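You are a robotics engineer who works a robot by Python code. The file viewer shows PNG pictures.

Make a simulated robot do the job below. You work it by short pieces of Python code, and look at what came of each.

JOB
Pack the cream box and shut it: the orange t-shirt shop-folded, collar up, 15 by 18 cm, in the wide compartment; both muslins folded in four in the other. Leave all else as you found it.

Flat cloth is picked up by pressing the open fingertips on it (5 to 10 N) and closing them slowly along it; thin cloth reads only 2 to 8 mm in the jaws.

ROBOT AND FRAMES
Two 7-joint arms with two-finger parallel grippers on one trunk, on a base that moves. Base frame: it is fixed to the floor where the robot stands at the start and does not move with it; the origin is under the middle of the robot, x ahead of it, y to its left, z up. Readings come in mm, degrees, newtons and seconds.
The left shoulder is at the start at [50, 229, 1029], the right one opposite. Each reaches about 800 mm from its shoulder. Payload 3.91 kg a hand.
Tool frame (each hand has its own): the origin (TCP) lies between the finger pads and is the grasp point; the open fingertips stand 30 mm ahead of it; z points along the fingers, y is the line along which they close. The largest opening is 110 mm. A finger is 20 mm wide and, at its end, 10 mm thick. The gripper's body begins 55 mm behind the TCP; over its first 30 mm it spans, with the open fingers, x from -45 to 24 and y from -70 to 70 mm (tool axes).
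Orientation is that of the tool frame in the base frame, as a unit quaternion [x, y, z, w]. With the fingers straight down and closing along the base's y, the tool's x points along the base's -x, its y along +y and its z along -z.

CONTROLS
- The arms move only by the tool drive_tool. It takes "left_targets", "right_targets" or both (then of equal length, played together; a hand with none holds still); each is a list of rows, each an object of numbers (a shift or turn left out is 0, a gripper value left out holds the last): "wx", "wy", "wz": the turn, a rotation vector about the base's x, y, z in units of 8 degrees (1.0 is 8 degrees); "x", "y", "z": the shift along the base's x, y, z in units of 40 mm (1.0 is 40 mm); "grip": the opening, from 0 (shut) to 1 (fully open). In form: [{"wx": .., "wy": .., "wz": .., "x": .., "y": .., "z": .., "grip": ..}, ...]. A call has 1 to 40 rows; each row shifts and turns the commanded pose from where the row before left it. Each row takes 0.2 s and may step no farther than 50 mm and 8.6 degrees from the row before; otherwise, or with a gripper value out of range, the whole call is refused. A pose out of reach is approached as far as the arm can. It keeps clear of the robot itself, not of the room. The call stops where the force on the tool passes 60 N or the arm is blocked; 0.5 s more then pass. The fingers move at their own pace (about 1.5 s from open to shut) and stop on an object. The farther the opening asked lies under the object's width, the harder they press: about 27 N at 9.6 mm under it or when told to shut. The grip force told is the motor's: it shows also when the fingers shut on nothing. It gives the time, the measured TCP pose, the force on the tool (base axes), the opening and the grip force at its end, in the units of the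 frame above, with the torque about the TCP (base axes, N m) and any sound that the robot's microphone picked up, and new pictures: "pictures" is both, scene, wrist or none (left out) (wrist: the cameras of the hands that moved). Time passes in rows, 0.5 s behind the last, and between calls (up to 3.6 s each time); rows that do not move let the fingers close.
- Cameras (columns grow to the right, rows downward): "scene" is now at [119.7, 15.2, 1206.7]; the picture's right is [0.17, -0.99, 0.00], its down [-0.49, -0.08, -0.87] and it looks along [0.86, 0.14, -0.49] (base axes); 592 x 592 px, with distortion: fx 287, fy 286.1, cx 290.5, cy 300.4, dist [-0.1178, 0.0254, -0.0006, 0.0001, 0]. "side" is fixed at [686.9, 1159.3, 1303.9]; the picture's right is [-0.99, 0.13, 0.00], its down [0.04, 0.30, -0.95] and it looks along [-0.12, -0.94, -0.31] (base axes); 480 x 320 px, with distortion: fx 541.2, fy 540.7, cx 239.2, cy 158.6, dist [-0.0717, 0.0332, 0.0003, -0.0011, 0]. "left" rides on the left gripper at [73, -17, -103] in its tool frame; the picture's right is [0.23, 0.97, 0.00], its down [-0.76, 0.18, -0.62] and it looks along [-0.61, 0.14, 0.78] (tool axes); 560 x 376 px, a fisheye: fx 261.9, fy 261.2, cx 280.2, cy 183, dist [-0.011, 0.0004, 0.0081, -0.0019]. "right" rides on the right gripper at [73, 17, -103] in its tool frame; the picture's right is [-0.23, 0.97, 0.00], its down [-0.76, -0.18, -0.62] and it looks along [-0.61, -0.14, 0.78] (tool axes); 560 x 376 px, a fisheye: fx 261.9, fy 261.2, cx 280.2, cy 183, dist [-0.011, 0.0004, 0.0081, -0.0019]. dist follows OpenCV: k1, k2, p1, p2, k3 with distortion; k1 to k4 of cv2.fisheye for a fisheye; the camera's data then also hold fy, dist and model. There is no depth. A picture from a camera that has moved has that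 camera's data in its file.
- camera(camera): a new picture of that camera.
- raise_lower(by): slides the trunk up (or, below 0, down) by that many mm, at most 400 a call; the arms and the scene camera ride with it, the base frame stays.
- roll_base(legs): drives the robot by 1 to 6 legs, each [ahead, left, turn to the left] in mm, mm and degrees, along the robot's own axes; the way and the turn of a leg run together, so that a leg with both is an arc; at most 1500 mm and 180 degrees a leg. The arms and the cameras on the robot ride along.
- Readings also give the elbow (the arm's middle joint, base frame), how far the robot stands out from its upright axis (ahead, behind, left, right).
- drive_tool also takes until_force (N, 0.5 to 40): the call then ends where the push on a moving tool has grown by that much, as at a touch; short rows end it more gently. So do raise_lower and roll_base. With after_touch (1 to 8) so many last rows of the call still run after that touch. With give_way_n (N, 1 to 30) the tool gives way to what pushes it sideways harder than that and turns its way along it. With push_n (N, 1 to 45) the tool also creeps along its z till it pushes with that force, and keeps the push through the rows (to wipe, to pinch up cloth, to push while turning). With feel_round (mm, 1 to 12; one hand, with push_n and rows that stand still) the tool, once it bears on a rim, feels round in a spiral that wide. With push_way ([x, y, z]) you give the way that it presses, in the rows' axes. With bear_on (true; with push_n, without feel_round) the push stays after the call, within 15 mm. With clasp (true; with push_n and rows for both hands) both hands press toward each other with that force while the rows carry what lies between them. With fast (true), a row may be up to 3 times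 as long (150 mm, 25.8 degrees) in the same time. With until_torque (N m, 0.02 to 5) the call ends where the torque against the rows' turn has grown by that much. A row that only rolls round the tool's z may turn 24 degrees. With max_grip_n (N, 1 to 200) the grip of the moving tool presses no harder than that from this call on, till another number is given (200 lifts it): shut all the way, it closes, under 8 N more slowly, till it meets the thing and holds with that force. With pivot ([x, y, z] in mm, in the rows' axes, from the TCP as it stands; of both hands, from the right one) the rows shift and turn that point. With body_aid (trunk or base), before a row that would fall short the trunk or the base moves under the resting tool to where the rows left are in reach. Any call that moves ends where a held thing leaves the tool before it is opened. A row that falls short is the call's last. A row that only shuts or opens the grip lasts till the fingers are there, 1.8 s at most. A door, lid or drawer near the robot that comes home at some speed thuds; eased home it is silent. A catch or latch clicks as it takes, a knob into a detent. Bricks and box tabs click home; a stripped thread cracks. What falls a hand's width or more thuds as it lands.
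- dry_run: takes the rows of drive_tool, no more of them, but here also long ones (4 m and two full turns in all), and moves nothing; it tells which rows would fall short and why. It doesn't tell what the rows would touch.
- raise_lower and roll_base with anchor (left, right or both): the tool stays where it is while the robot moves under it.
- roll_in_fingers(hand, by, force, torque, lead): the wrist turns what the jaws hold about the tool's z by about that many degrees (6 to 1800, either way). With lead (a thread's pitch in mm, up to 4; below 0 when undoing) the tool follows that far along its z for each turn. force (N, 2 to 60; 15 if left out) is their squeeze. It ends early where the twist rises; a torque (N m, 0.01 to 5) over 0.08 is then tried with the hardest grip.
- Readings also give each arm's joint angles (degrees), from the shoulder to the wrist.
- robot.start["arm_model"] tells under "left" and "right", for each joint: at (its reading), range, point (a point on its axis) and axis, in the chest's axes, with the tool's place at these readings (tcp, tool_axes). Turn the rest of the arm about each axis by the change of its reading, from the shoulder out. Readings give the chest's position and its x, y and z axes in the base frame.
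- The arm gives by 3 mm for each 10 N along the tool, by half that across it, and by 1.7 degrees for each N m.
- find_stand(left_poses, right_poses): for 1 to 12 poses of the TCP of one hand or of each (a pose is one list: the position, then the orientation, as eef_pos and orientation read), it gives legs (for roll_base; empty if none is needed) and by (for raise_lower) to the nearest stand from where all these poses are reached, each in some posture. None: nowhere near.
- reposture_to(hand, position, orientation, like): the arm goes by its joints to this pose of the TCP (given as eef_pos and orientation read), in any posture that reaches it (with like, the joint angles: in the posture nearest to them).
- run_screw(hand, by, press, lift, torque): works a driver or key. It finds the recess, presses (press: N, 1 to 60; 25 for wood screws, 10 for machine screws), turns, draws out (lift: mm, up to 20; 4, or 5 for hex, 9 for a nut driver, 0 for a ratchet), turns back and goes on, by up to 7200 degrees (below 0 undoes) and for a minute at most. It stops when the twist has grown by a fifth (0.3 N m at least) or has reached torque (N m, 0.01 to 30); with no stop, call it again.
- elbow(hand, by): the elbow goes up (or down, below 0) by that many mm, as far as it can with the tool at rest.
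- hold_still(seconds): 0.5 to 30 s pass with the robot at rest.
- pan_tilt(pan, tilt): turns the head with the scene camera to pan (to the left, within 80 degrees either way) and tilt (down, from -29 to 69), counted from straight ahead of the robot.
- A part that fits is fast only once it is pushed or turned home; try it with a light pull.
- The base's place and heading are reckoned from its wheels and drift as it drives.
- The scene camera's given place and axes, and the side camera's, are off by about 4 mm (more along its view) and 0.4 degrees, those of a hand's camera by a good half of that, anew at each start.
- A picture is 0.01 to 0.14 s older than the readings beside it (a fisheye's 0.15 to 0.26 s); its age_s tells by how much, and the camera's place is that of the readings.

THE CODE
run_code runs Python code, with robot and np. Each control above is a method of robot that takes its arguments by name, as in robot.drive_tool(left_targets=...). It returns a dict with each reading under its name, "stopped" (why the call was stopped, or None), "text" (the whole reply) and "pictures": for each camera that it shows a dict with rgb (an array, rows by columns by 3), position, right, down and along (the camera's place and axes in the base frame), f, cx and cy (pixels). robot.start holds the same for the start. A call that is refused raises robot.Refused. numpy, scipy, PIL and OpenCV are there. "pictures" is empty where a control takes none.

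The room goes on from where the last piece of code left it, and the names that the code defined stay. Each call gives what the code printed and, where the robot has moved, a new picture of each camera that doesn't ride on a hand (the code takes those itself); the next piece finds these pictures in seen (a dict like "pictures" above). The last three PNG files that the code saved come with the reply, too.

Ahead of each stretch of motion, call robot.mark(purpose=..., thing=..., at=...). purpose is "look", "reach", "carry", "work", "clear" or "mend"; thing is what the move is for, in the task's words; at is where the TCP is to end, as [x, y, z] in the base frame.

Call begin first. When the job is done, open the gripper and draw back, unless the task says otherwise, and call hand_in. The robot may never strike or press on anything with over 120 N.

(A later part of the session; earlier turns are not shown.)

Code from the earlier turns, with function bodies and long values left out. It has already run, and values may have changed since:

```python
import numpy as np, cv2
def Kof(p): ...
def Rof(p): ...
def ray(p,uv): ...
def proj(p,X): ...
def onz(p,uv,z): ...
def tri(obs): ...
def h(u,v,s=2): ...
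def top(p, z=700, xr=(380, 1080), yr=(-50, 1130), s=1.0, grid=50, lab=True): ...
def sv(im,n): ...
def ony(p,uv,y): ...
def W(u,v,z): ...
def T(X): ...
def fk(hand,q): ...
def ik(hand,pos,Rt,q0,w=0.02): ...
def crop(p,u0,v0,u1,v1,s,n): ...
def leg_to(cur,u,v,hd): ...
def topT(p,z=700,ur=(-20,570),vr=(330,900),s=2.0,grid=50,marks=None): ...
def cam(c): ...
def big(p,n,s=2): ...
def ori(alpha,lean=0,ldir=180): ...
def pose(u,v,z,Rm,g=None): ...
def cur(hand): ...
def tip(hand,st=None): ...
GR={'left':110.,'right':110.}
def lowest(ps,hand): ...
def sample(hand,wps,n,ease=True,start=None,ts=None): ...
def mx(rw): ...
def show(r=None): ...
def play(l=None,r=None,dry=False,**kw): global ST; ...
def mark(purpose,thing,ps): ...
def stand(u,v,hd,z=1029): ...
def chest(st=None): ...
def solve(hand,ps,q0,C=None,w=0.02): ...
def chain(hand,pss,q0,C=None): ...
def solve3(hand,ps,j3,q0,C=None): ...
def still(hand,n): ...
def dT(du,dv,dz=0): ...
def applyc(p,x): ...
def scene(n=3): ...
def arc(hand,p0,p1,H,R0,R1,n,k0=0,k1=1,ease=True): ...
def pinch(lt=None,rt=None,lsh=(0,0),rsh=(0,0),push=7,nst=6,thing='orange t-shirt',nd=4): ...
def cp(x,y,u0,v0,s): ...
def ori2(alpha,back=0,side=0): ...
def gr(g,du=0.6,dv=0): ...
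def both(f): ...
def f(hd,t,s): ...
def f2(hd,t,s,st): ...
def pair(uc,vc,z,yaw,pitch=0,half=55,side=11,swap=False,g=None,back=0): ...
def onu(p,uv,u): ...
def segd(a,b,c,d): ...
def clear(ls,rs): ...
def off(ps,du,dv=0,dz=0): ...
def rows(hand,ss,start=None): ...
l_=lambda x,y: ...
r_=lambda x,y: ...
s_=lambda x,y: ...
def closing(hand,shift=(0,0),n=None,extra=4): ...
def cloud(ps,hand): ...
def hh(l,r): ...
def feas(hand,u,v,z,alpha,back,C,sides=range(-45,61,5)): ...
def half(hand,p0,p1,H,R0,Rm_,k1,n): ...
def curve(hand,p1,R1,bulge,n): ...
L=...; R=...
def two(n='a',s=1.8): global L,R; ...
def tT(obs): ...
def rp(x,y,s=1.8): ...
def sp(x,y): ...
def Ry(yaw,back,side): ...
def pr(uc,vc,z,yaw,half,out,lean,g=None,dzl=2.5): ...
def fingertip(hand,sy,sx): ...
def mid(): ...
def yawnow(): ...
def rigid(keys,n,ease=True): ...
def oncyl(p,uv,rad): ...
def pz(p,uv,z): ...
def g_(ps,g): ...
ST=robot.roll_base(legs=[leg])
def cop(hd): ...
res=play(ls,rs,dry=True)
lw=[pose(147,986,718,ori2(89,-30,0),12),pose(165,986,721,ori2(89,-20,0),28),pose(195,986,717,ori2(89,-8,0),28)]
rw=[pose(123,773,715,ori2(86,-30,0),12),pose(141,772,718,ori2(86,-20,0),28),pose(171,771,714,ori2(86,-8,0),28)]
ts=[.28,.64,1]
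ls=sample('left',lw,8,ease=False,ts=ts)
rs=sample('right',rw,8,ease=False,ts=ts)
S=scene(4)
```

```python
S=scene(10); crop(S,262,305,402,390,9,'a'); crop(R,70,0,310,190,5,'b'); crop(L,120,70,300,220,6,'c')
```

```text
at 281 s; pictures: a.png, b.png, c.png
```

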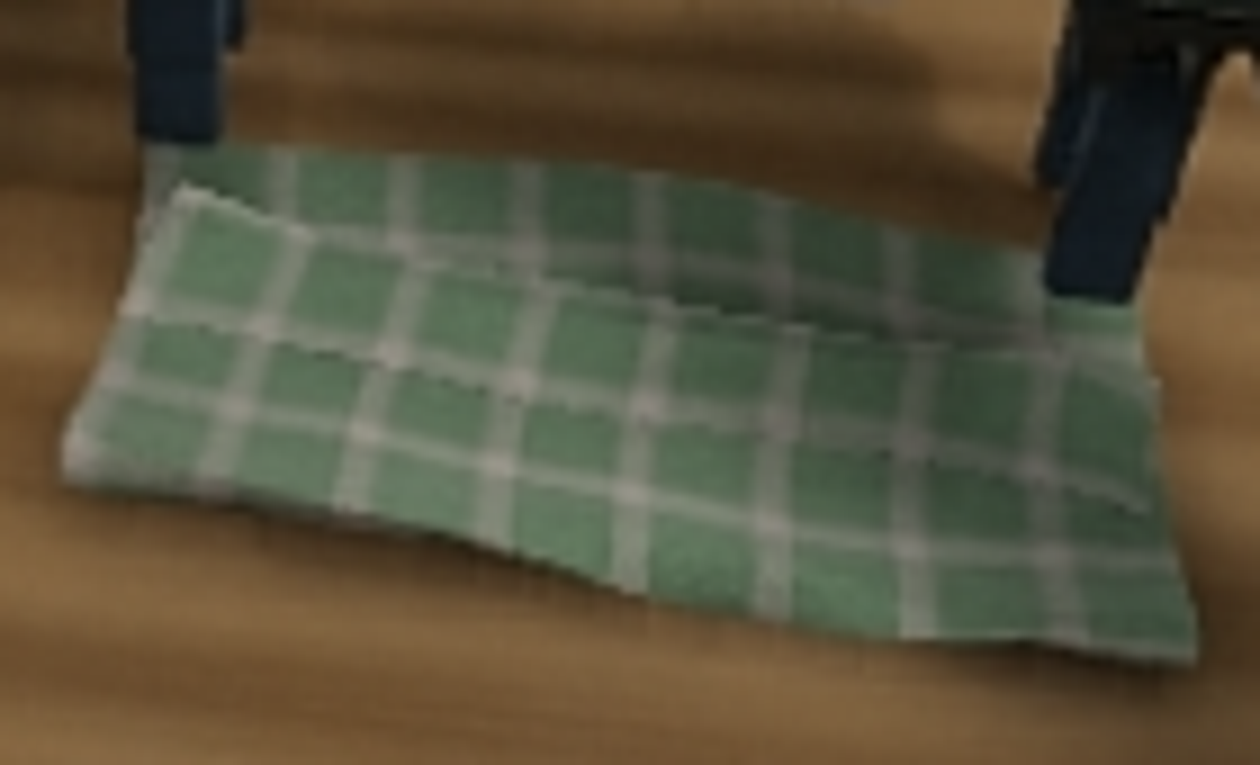

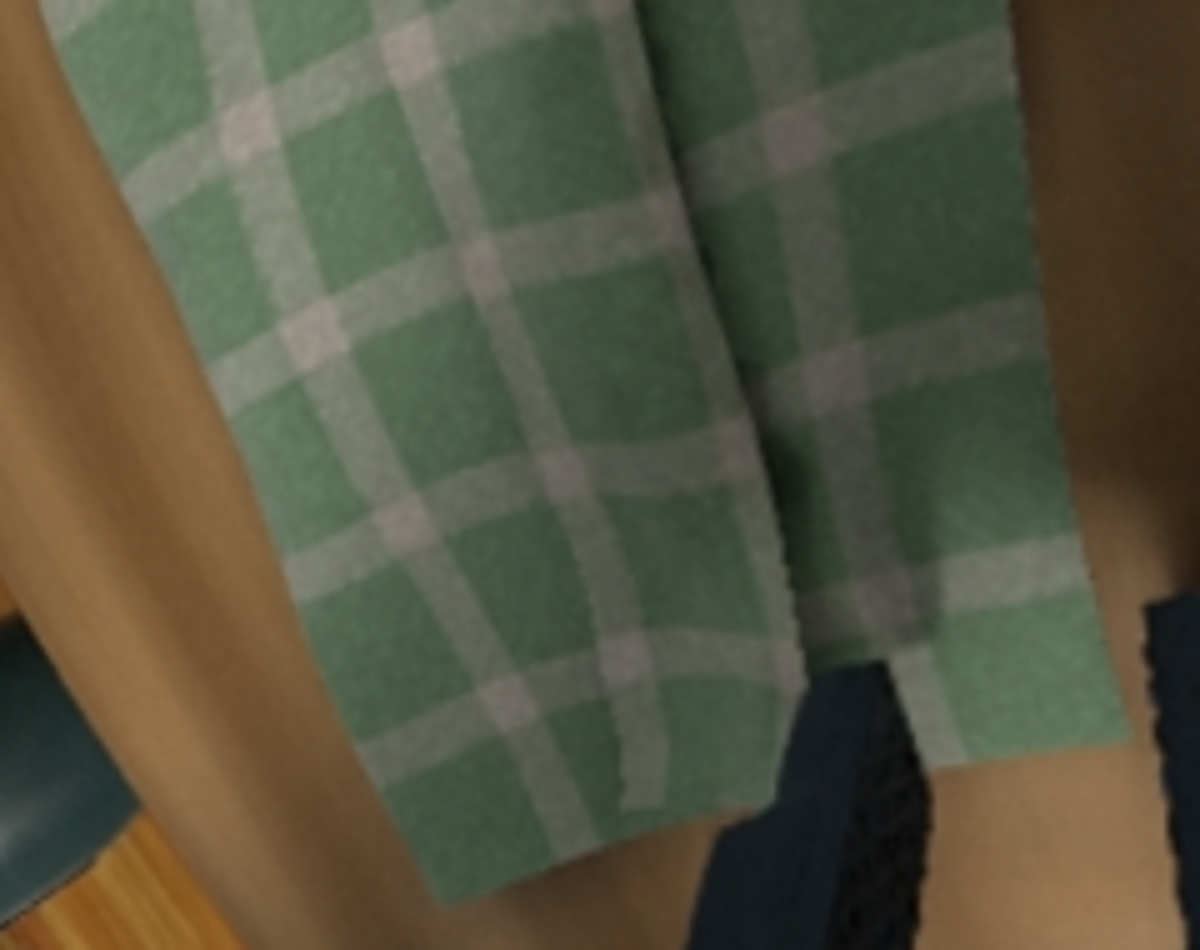

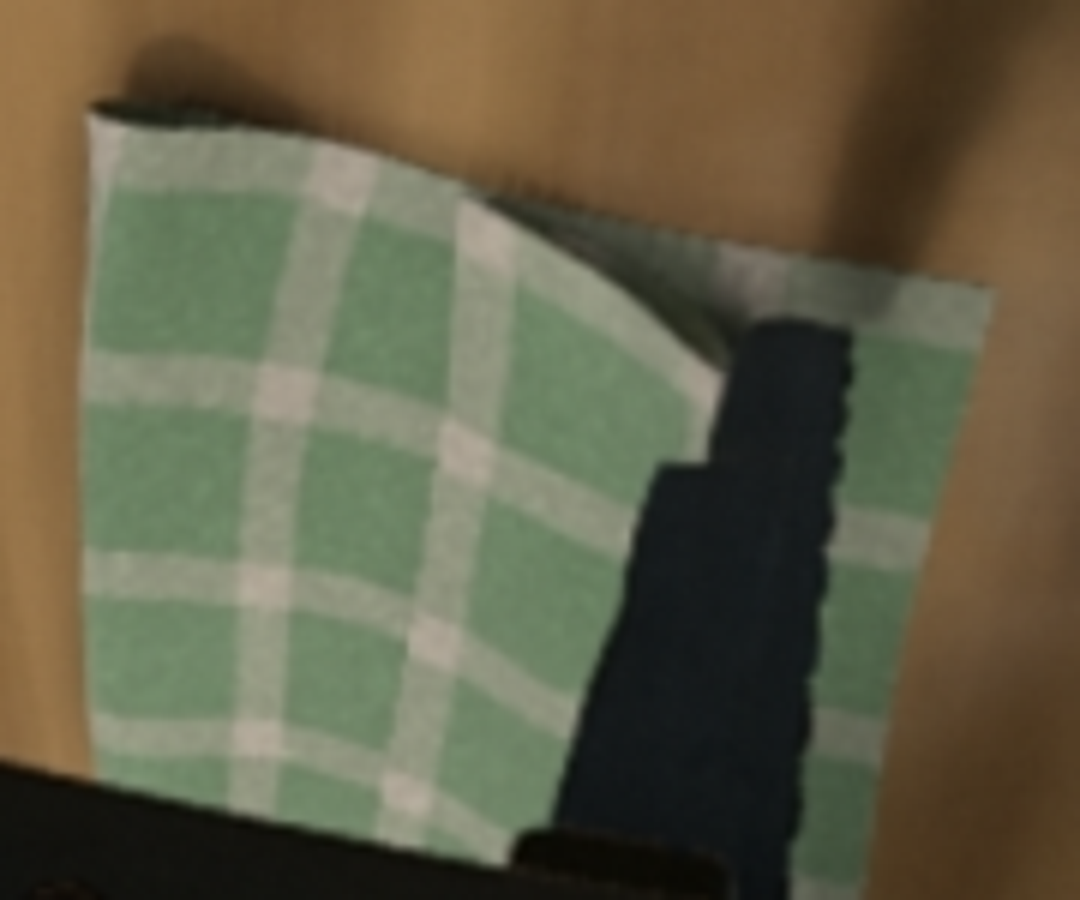

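```python
s_=lambda x,y:(S,cp(x,y,262,305,9)); r_=lambda x,y:(R,cp(x,y,70,0,5)); l_=lambda x,y:(L,cp(x,y,120,70,6))
print('right: top layer, tail edge, crest')
for a,b in [((1055,557),(510,700)),((908,550),(405,525)),((770,525),(315,338)),((1040,470),(625,658)),((912,442),(560,470)),((783,420),(482,268)),((1048,355),(790,660)),((925,347),(738,442)),((795,330),(668,210))]: tT([s_(*a),r_(*b)])
print('left')
for a,b in [((233,410),(288,395)),((262,325),(465,452)),((390,355),(435,640)),((135,305),(487,232)),((185,195),(715,395))]: tT([s_(*a),l_(*b)])
print('bottom'); tT([s_(770,320) if 0 else s_(903,305),r_(835,378)])
```

```text
right: top layer, tail edge, crest
[ 88.2 780.7 698.6] [[-1.5, 0.3], [1.4, 3.6]]
[ 87.2 812.3 699.3] [[-1.2, 0.1], [1.0, 2.9]]
[ 89.9 842.5 701.5] [[-1.1, -0.1], [0.9, 2.9]]
[110.6 782.  698.9] [[-1.5, 0.3], [1.4, 3.8]]
[115.3 810.6 700. ] [[-1.5, 0.1], [1.4, 4.1]]
[118.4 839.5 701.2] [[-1.4, -0.1], [1.2, 4.0]]
[137.9 778.6 705.7] [[-1.2, 0.3], [1.4, 3.6]]
[141.2 806.4 701.5] [[-1.5, 0.1], [1.5, 4.6]]
[144.2 836.3 701.2] [[-1.4, -0.1], [1.2, 4.7]]
left
[111.3 960.  698. ] [[0.4, -0.2], [-0.4, -1.2]]
[136.1 956.8 697.2] [[0.1, -0.0], [-0.1, -0.4]]
[131.7 925.9 696.3] [[0.3, -0.2], [-0.4, -1.0]]
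[137.8 987.  698.4] [[0.1, -0.0], [-0.1, -0.3]]
[167.7 978.  705.3] [[0.5, -0.3], [-0.6, -1.8]]
bottom
[154.9 810.1 699.2] [[-1.4, 0.1], [1.3, 4.3]]
at 281 s; pictures: none, as the robot has not moved
```

```python
sv(np.hstack([topT(L,703,(50,220),(920,1020),5,10),topT(R,700.5,(50,220),(740,840),5,10)]),'c')
```

```text
at 281 s; pictures: c.png
```

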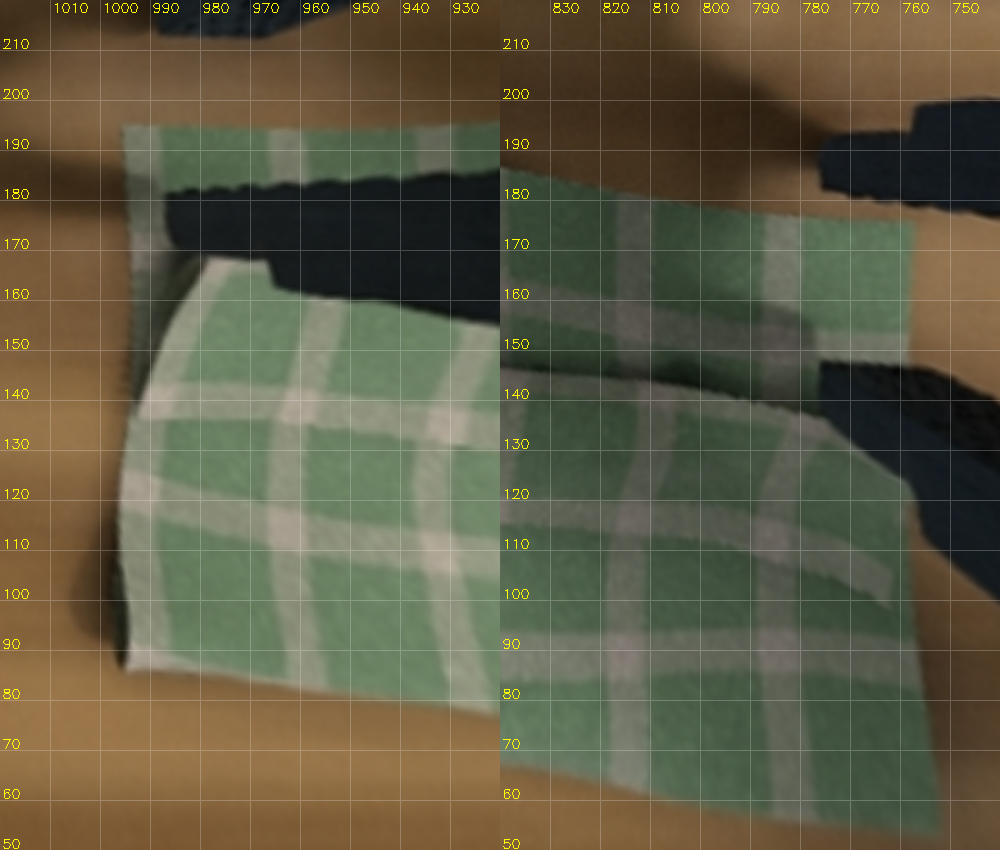

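```python
lt=pose(131,976,708,ori2(89,-0.3,0),16); rt=pose(100,774,705,ori2(88,0.1,0),16)
ls=sample('left',[pose(165,981,724,ori2(89,-4,0),20),pose(134,976,720,lt[1],16),lt],7); rs=sample('right',[pose(138,773,721,ori2(87,-4,0),20),pose(103,774,717,rt[1],16),rt],7)
mark('mend','green muslin',rt)
play(ls,rs)
def spread(hand,d,g1,n,extra=3):
    c=cur(hand); g0=GR[hand]; ss=[(c[0]+dT(*d)*(i+1)/n,c[1],g0+(g1-g0)*(i+1)/n) for i in range(n)]
    return ss+[ss[-1]]*extra
l=still('left',4)+spread('left',(33,0),82,13,2); r=still('right',4)+spread('right',(33,0),82,13,2)
play(l,r,push_n=4,push_way=[0,0,-1])
two()
S=scene(4); sv(topT(S,700,(-40,320),(700,1080),2.6,20),'b')
```

```text
{'left_targets': (np.float64(20.2), np.float64(2.0)), 'right_targets': (np.float64(21.7), np.float64(2.2))} lowest body [793, 790]
t 283.3 stopped None []
left tip [131.3 975.8 707.4] F [0.2, 0.2, 0.2] w 16.2 gf 0.1 q [82.5, 23.8, -98.1, 91.4, 83.1, -79.1, -22.5] elb [   6. 1243.  987.]
right tip [100.1 773.6 704.7] F [-0.1, -0.2, 0.2] w 16.0 gf 0.0 q [84.7, 36.4, -102.3, 104.2, -98.2, 76.6, -18.5] elb [-19. 509. 999.]
chest z 1027.7
wall s 0.9
{'left_targets': (np.float64(2.5), np.float64(0.0)), 'right_targets': (np.float64(2.5), np.float64(0.0))} lowest body [792, 789]
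t 287.2 stopped None []
left tip [162.5 976.  703.4] F [-0.5, 0.0, 2.8] w 81.9 gf 0.0 q [81.6, 20.9, -97.1, 82.4, 84.1, -79.2, -28.9] elb [  11. 1228.  982.]
right tip [133.2 774.9 699.4] F [-1.3, 0.1, 4.0] w 81.6 gf 0.0 q [83.8, 33.4, -101.4, 96.0, -97.3, 76.1, -23.7] elb [-11. 523. 995.]
chest z 1027.7
wall s 5.4
at 287 s; pictures: scene, side, a.png, b.png
```

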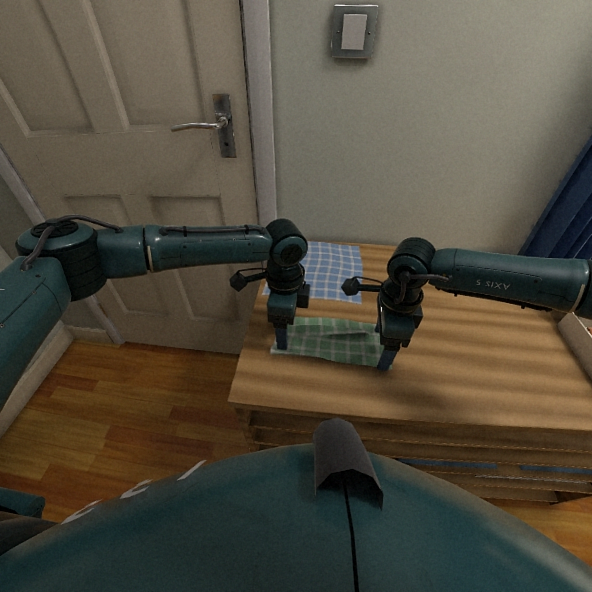

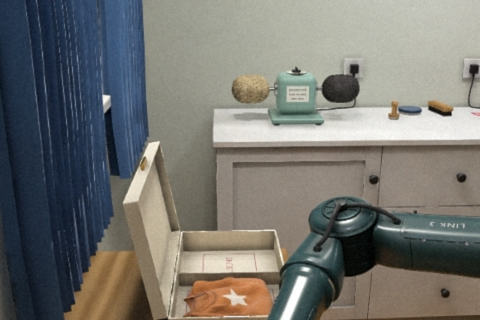

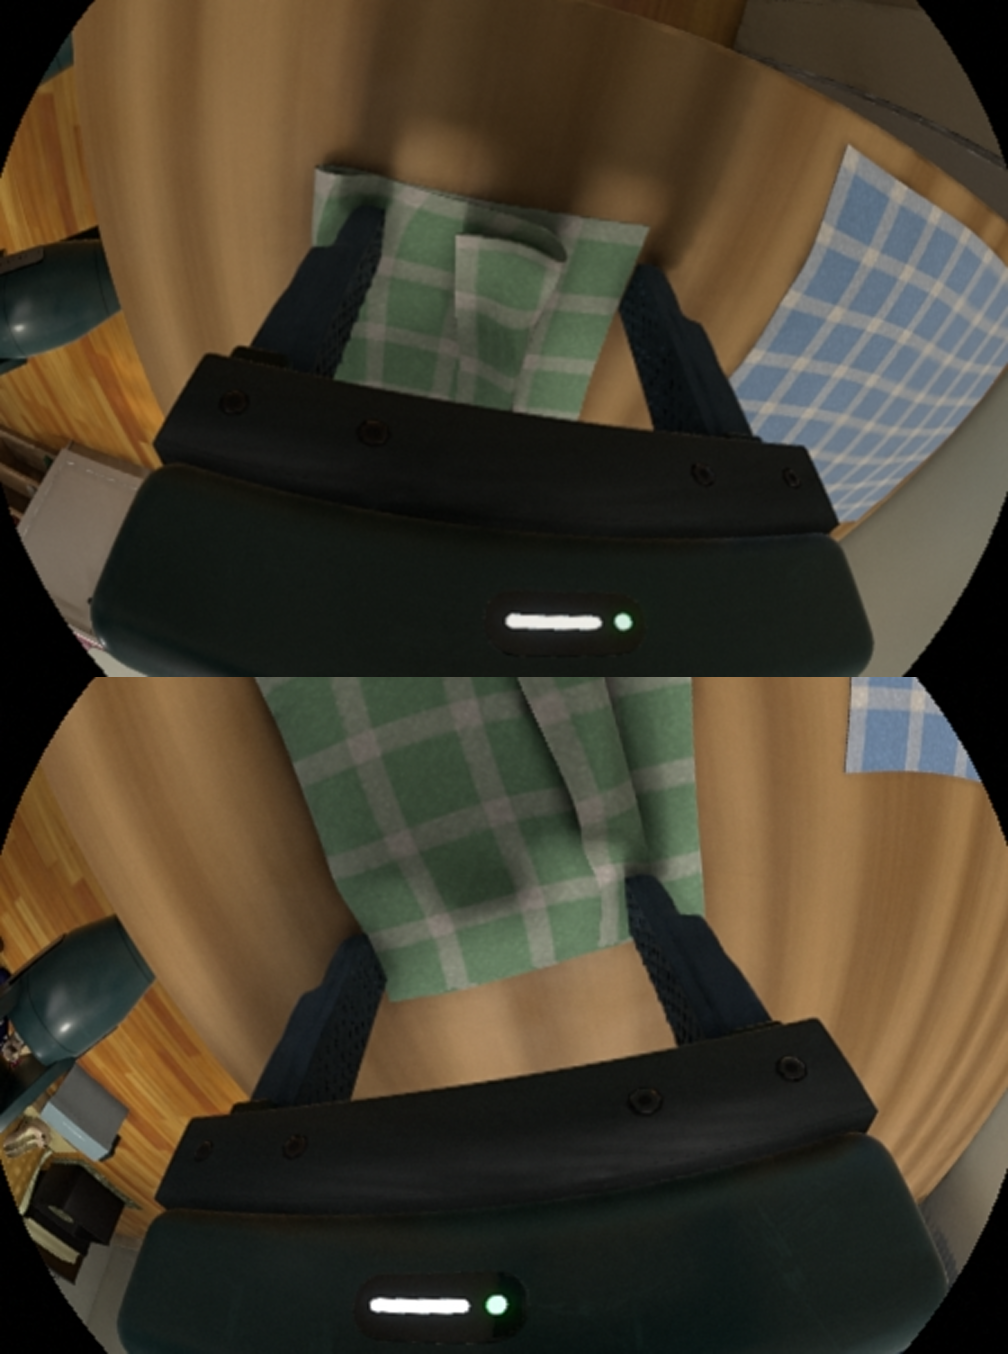

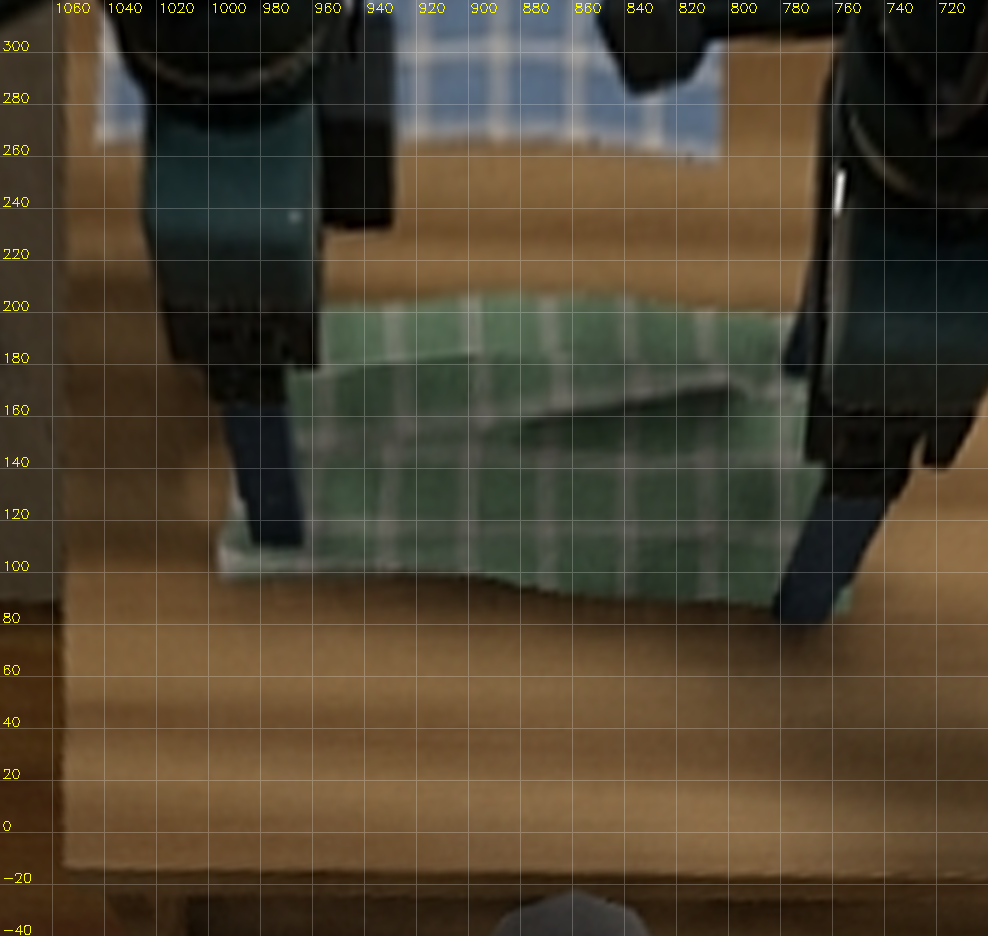

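```python
lw=[g_(off(cur('left'),0,0,14),80),pose(130,980,735,ori2(89,0,0),50),pose(106,984,728,ori2(89,1,0),34)]
rw=[g_(off(cur('right'),0,0,14),80),pose(110,772,732,ori2(88,0,0),50),pose(92,770,725,ori2(88,1,0),34)]
ts=[.25,.7,1]
ls=sample('left',lw,8,ts=ts,ease=False); rs=sample('right',rw,8,ts=ts,ease=False)
mark('mend','green muslin',rs[-1])
play(ls,rs)
two()
S=scene(4); sv(topT(S,700,(-40,320),(700,1080),2.6,20),'b')
sv(np.hstack([topT(L,703,(50,220),(920,1020),5,10),topT(R,700.5,(50,220),(740,840),5,10)]),'c')
```

```text
{'left_targets': (np.float64(12.8), np.float64(0.4)), 'right_targets': (np.float64(9.7), np.float64(0.4))} lowest body [795, 791]
t 289.3 stopped None []
left tip [106.8 984.7 727. ] F [0.2, 0.2, 0.5] w 33.9 gf 0.1 q [83.4, 27.9, -96.6, 101.0, 81.0, -81.3, -17.2] elb [-1.000e+00  1.263e+03  9.930e+02]
right tip [ 91.3 770.  723.5] F [-0.5, -0.2, 0.2] w 33.8 gf 0.1 q [85.9, 38.7, -100.6, 108.2, -97.6, 78.3, -17.3] elb [ -26.  499. 1006.]
chest z 1027.7
wall s 1.4
at 289 s; pictures: scene, side, a.png, b.png, c.png
```

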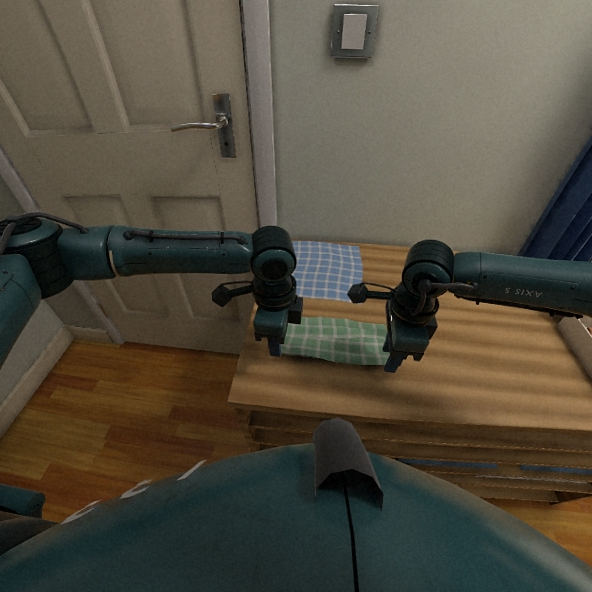

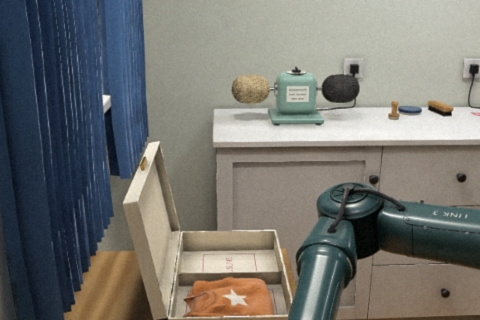

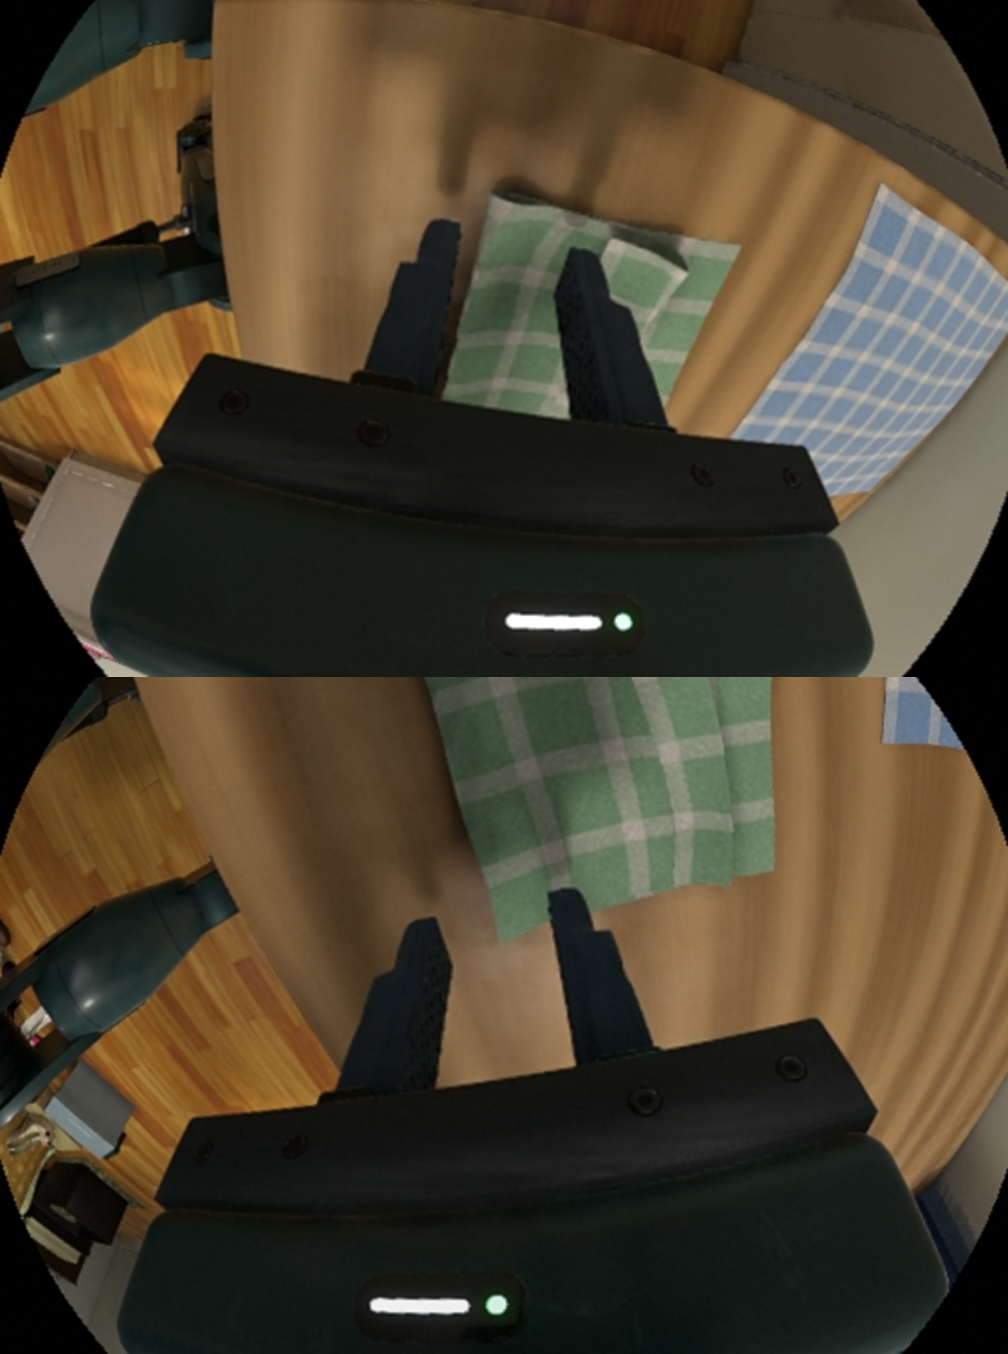

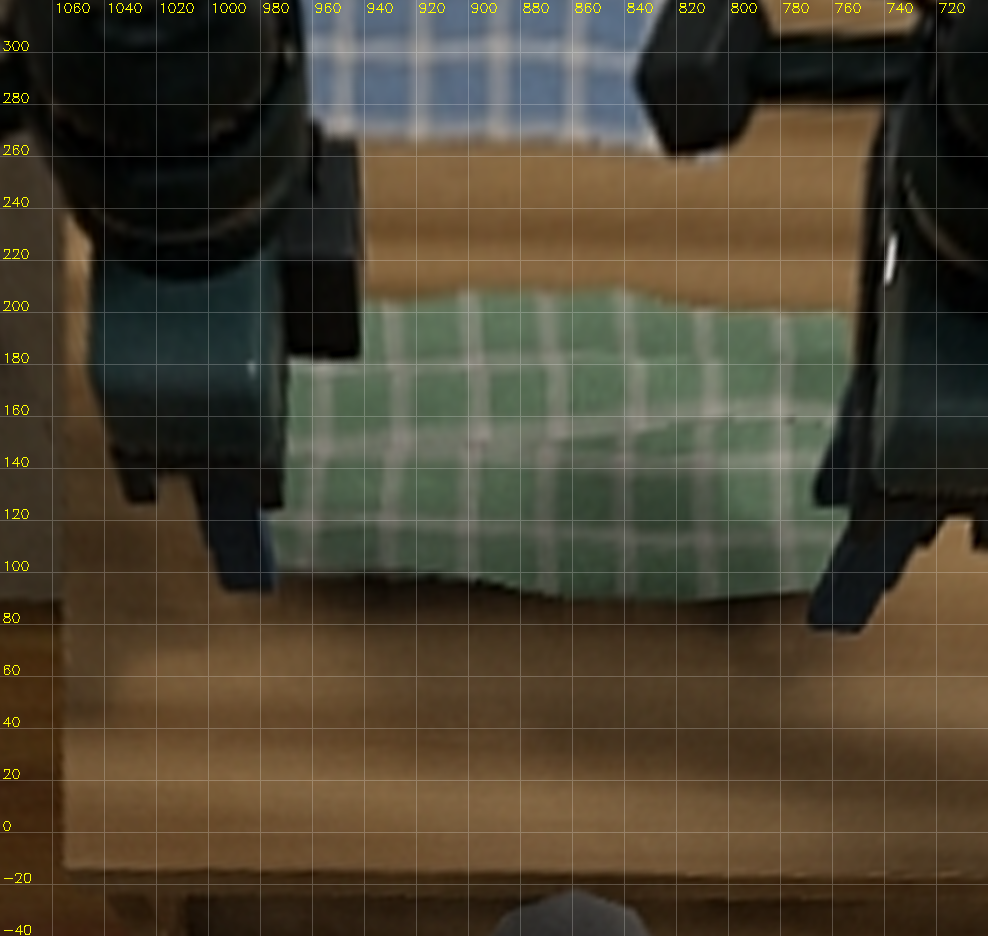

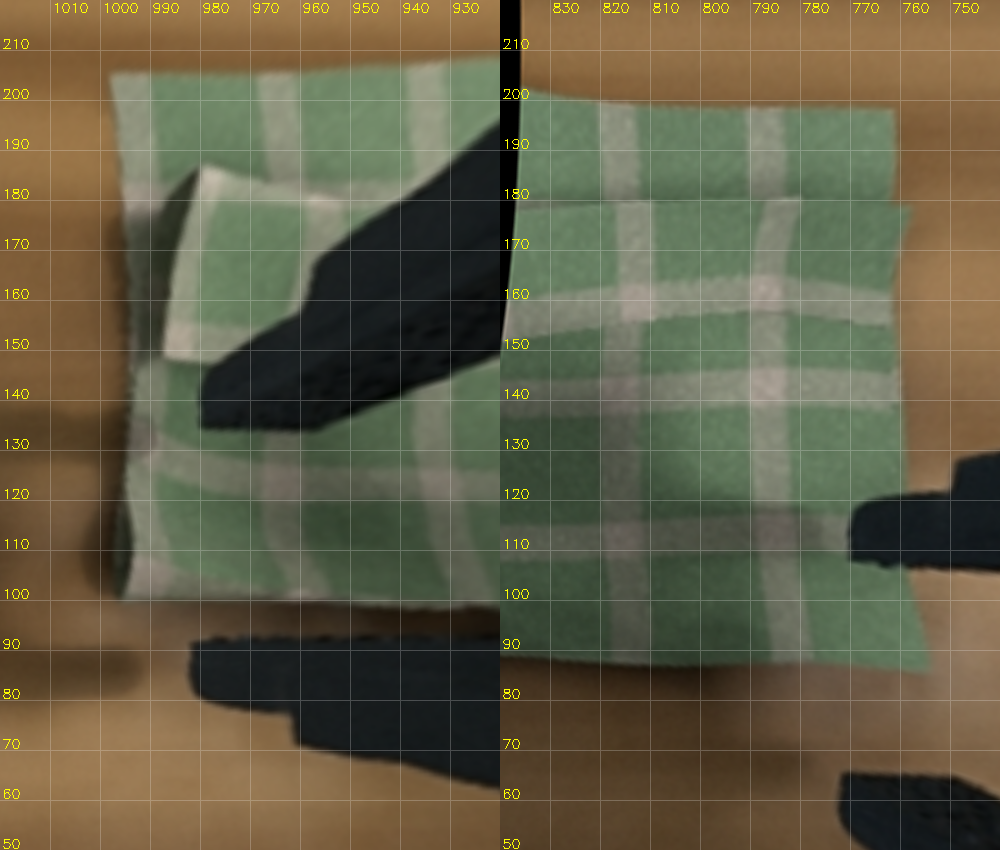

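```python
GR['left']=34; GR['right']=34
lt=pose(106.5,984,709,ori2(89,0.5,0),34); rt=pose(93,772,706,ori2(89,0.5,0),34)
pinch(lt,rt,(15,0),(15,0),push=7,nst=5,thing='green muslin',nd=3)
two()
```

```text
{'left_targets': (np.float64(9.0), np.float64(0.4)), 'right_targets': (np.float64(8.8), np.float64(0.5))} lowest body [793, 790]
t 290.3 stopped None []
left tip [106.4 983.7 708. ] F [-0.2, 0.0, 0.7] w 33.9 gf 0.1 q [82.2, 27.1, -98.4, 98.9, 80.7, -79.2, -17.8] elb [  -0. 1259.  987.]
right tip [ 93.1 771.9 706. ] F [0.1, 0.0, 0.1] w 33.8 gf 0.1 q [84.0, 37.9, -101.7, 106.9, -99.8, 76.4, -18.3] elb [-25. 503. 998.]
chest z 1028.4
wall s 0.4
{'left_targets': (np.float64(1.9), np.float64(0.0)), 'right_targets': (np.float64(1.9), np.float64(0.0))} lowest body [792, 790]
t 293.8 stopped None []
left tip [121.8 982.6 703.2] F [-1.6, -0.6, 6.3] w 5.9 gf 3.9 q [81.5, 25.8, -98.1, 94.9, 80.7, -78.8, -20.4] elb [   2. 1253.  983.]
right tip [108.2 772.5 699.2] F [-1.6, 0.8, 6.1] w 4.5 gf 2.6 q [83.2, 36.5, -101.5, 102.9, -99.8, 75.8, -20.8] elb [-20. 509. 993.]
chest z 1028.3
wall s 4.0
at 294 s; pictures: scene, side, a.png
```

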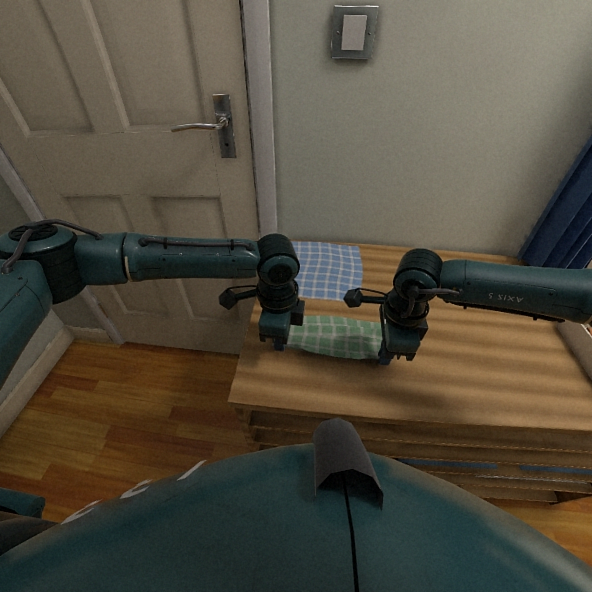

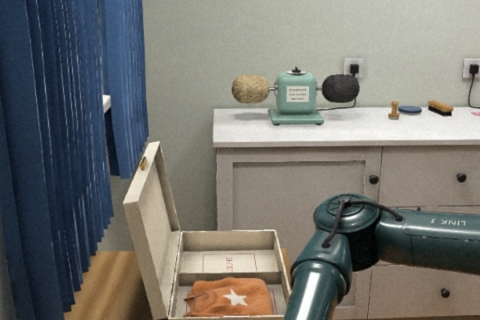

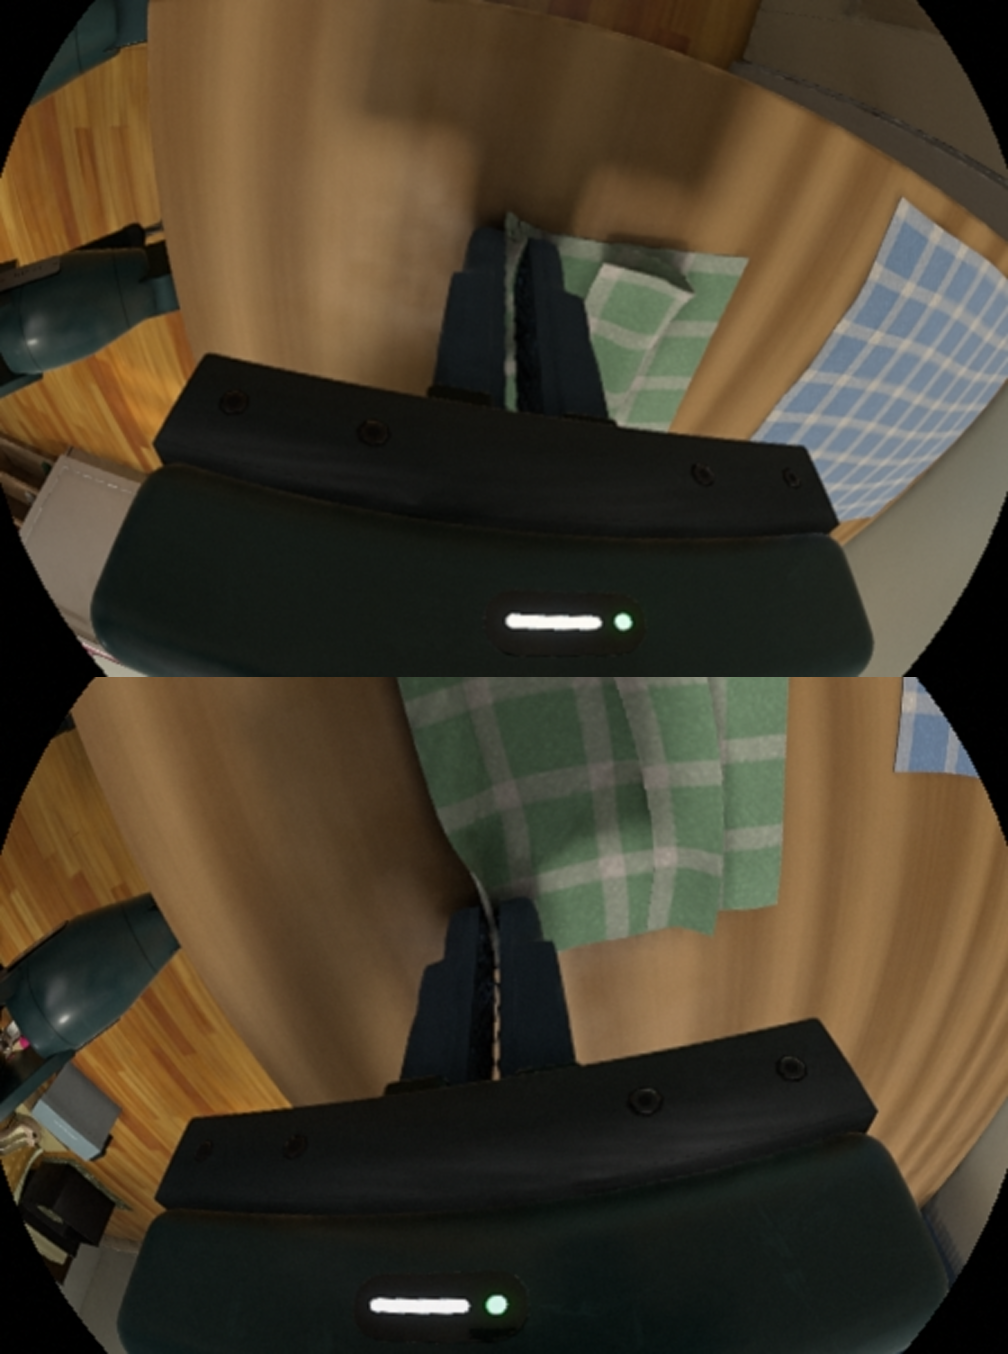

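```python
cl,cr=cur('left'),cur('right')
ls=sample('left',[off(cl,14,0,50),off(cl,58,1,122)],9); rs=sample('right',[off(cr,16,0,50),off(cr,70,0,123)],9)
mark('mend','green muslin',rs[-1])
lr=rows('left',ls); rr=rows('right',rs); lr[0]['grip']=0; rr[0]['grip']=0
ST=robot.drive_tool(left_targets=lr,right_targets=rr); show()
two()
S=scene(4); crop(S,240,240,440,400,5,'b')
```

```text
t 296.1 stopped None []
left tip [180.2 984.8 821.7] F [0.2, -0.2, 0.3] w 1.9 gf 27.2 q [92.3, 22.2, -91.0, 82.7, 91.6, -90.2, -30.6] elb [  12. 1235. 1040.]
right tip [178.5 772.1 818.8] F [-0.4, 0.4, 0.2] w 1.9 gf 27.5 q [93.9, 31.7, -93.8, 88.4, -87.2, 87.9, -32.4] elb [  -5.  532. 1046.]
chest z 1028.7
at 297 s; pictures: scene, side, a.png, b.png
```

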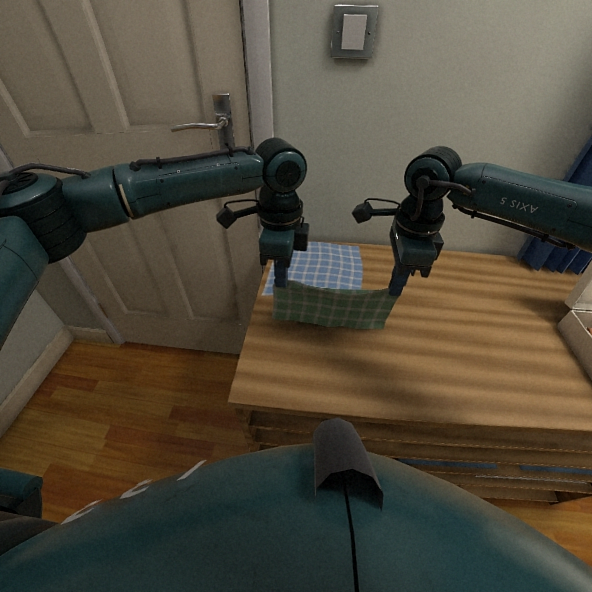

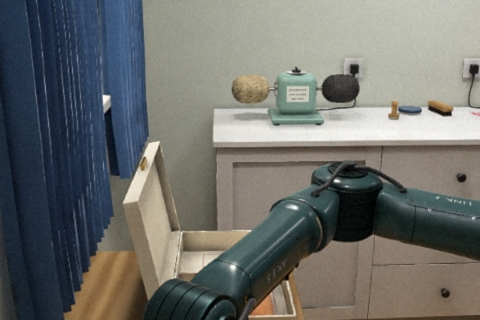

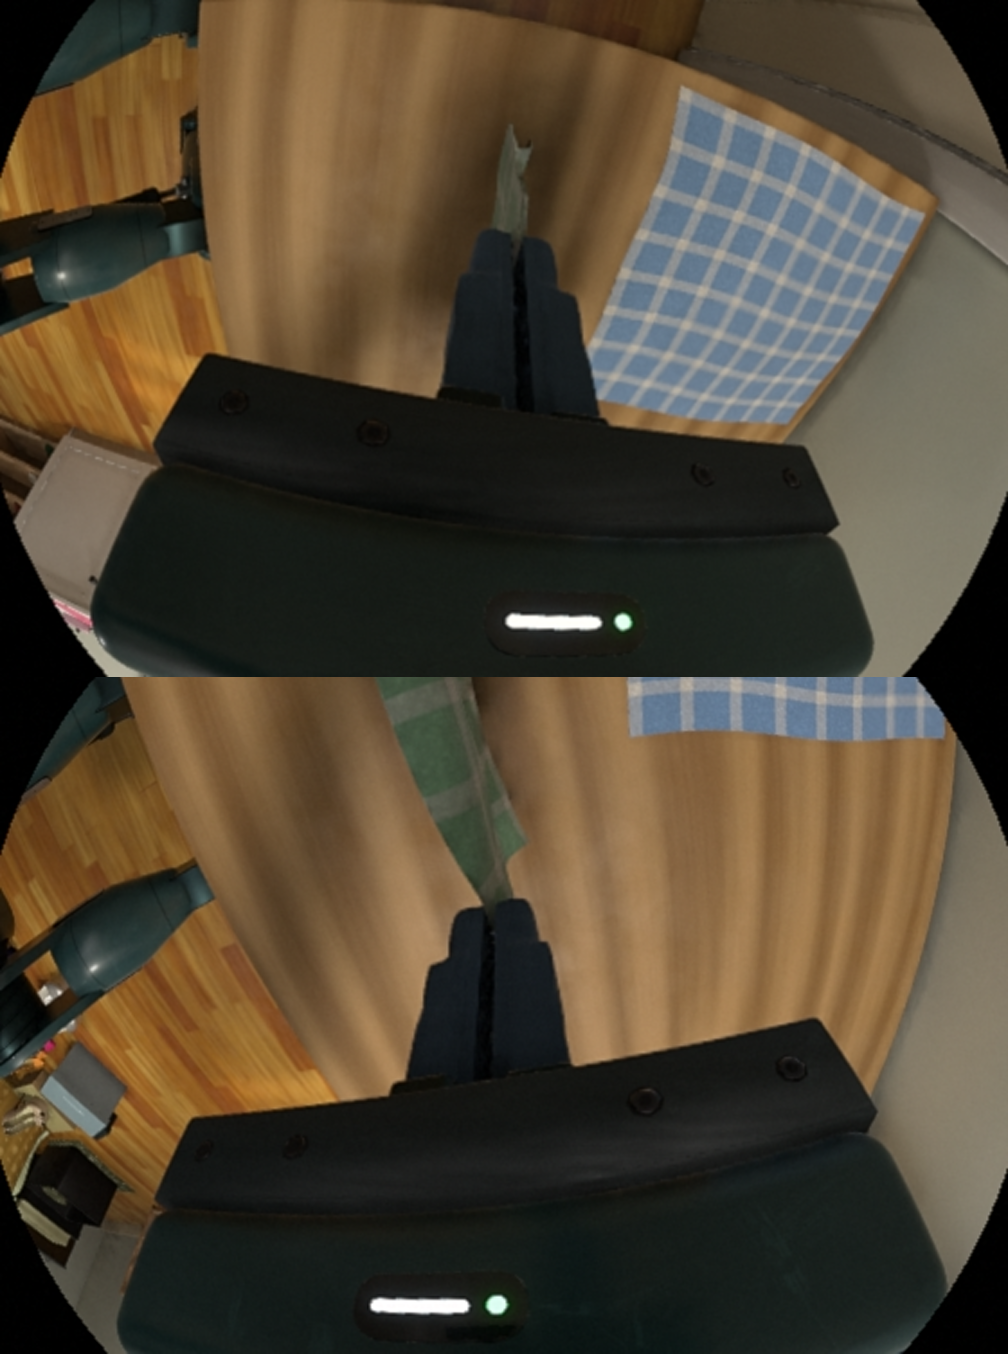

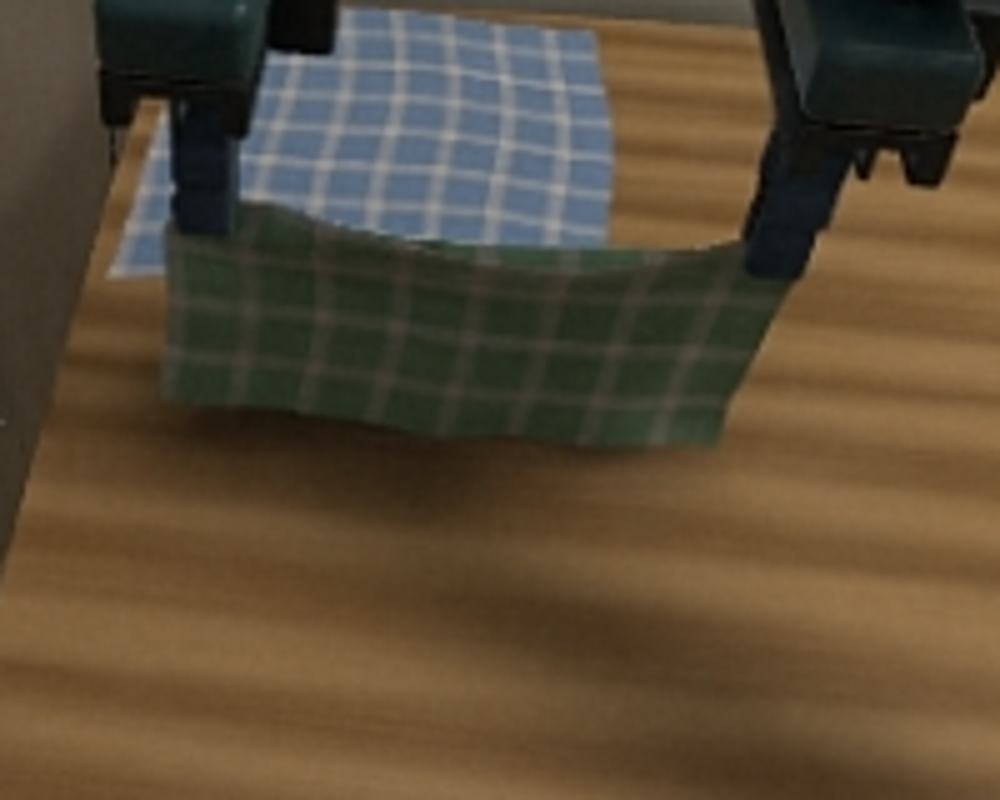

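```python
crop(L,260,55,320,140,12,'a'); crop(R,200,0,320,135,8,'b')
S=scene(10); crop(S,262,270,402,340,9,'c')
tT([(S,sp(163,400)),(L,h(510,125,1.8))]); tT([(S,sp(718,446)),(R,rp(526,848))])
```

```text
[ 180.5 1002.2  709.2] [[0.3, -0.1], [-0.1, -0.6]]
[188.9 757.1 697.1] [[0.4, -0.1], [-0.2, -0.8]]
at 297 s; pictures: a.png, b.png, c.png
```

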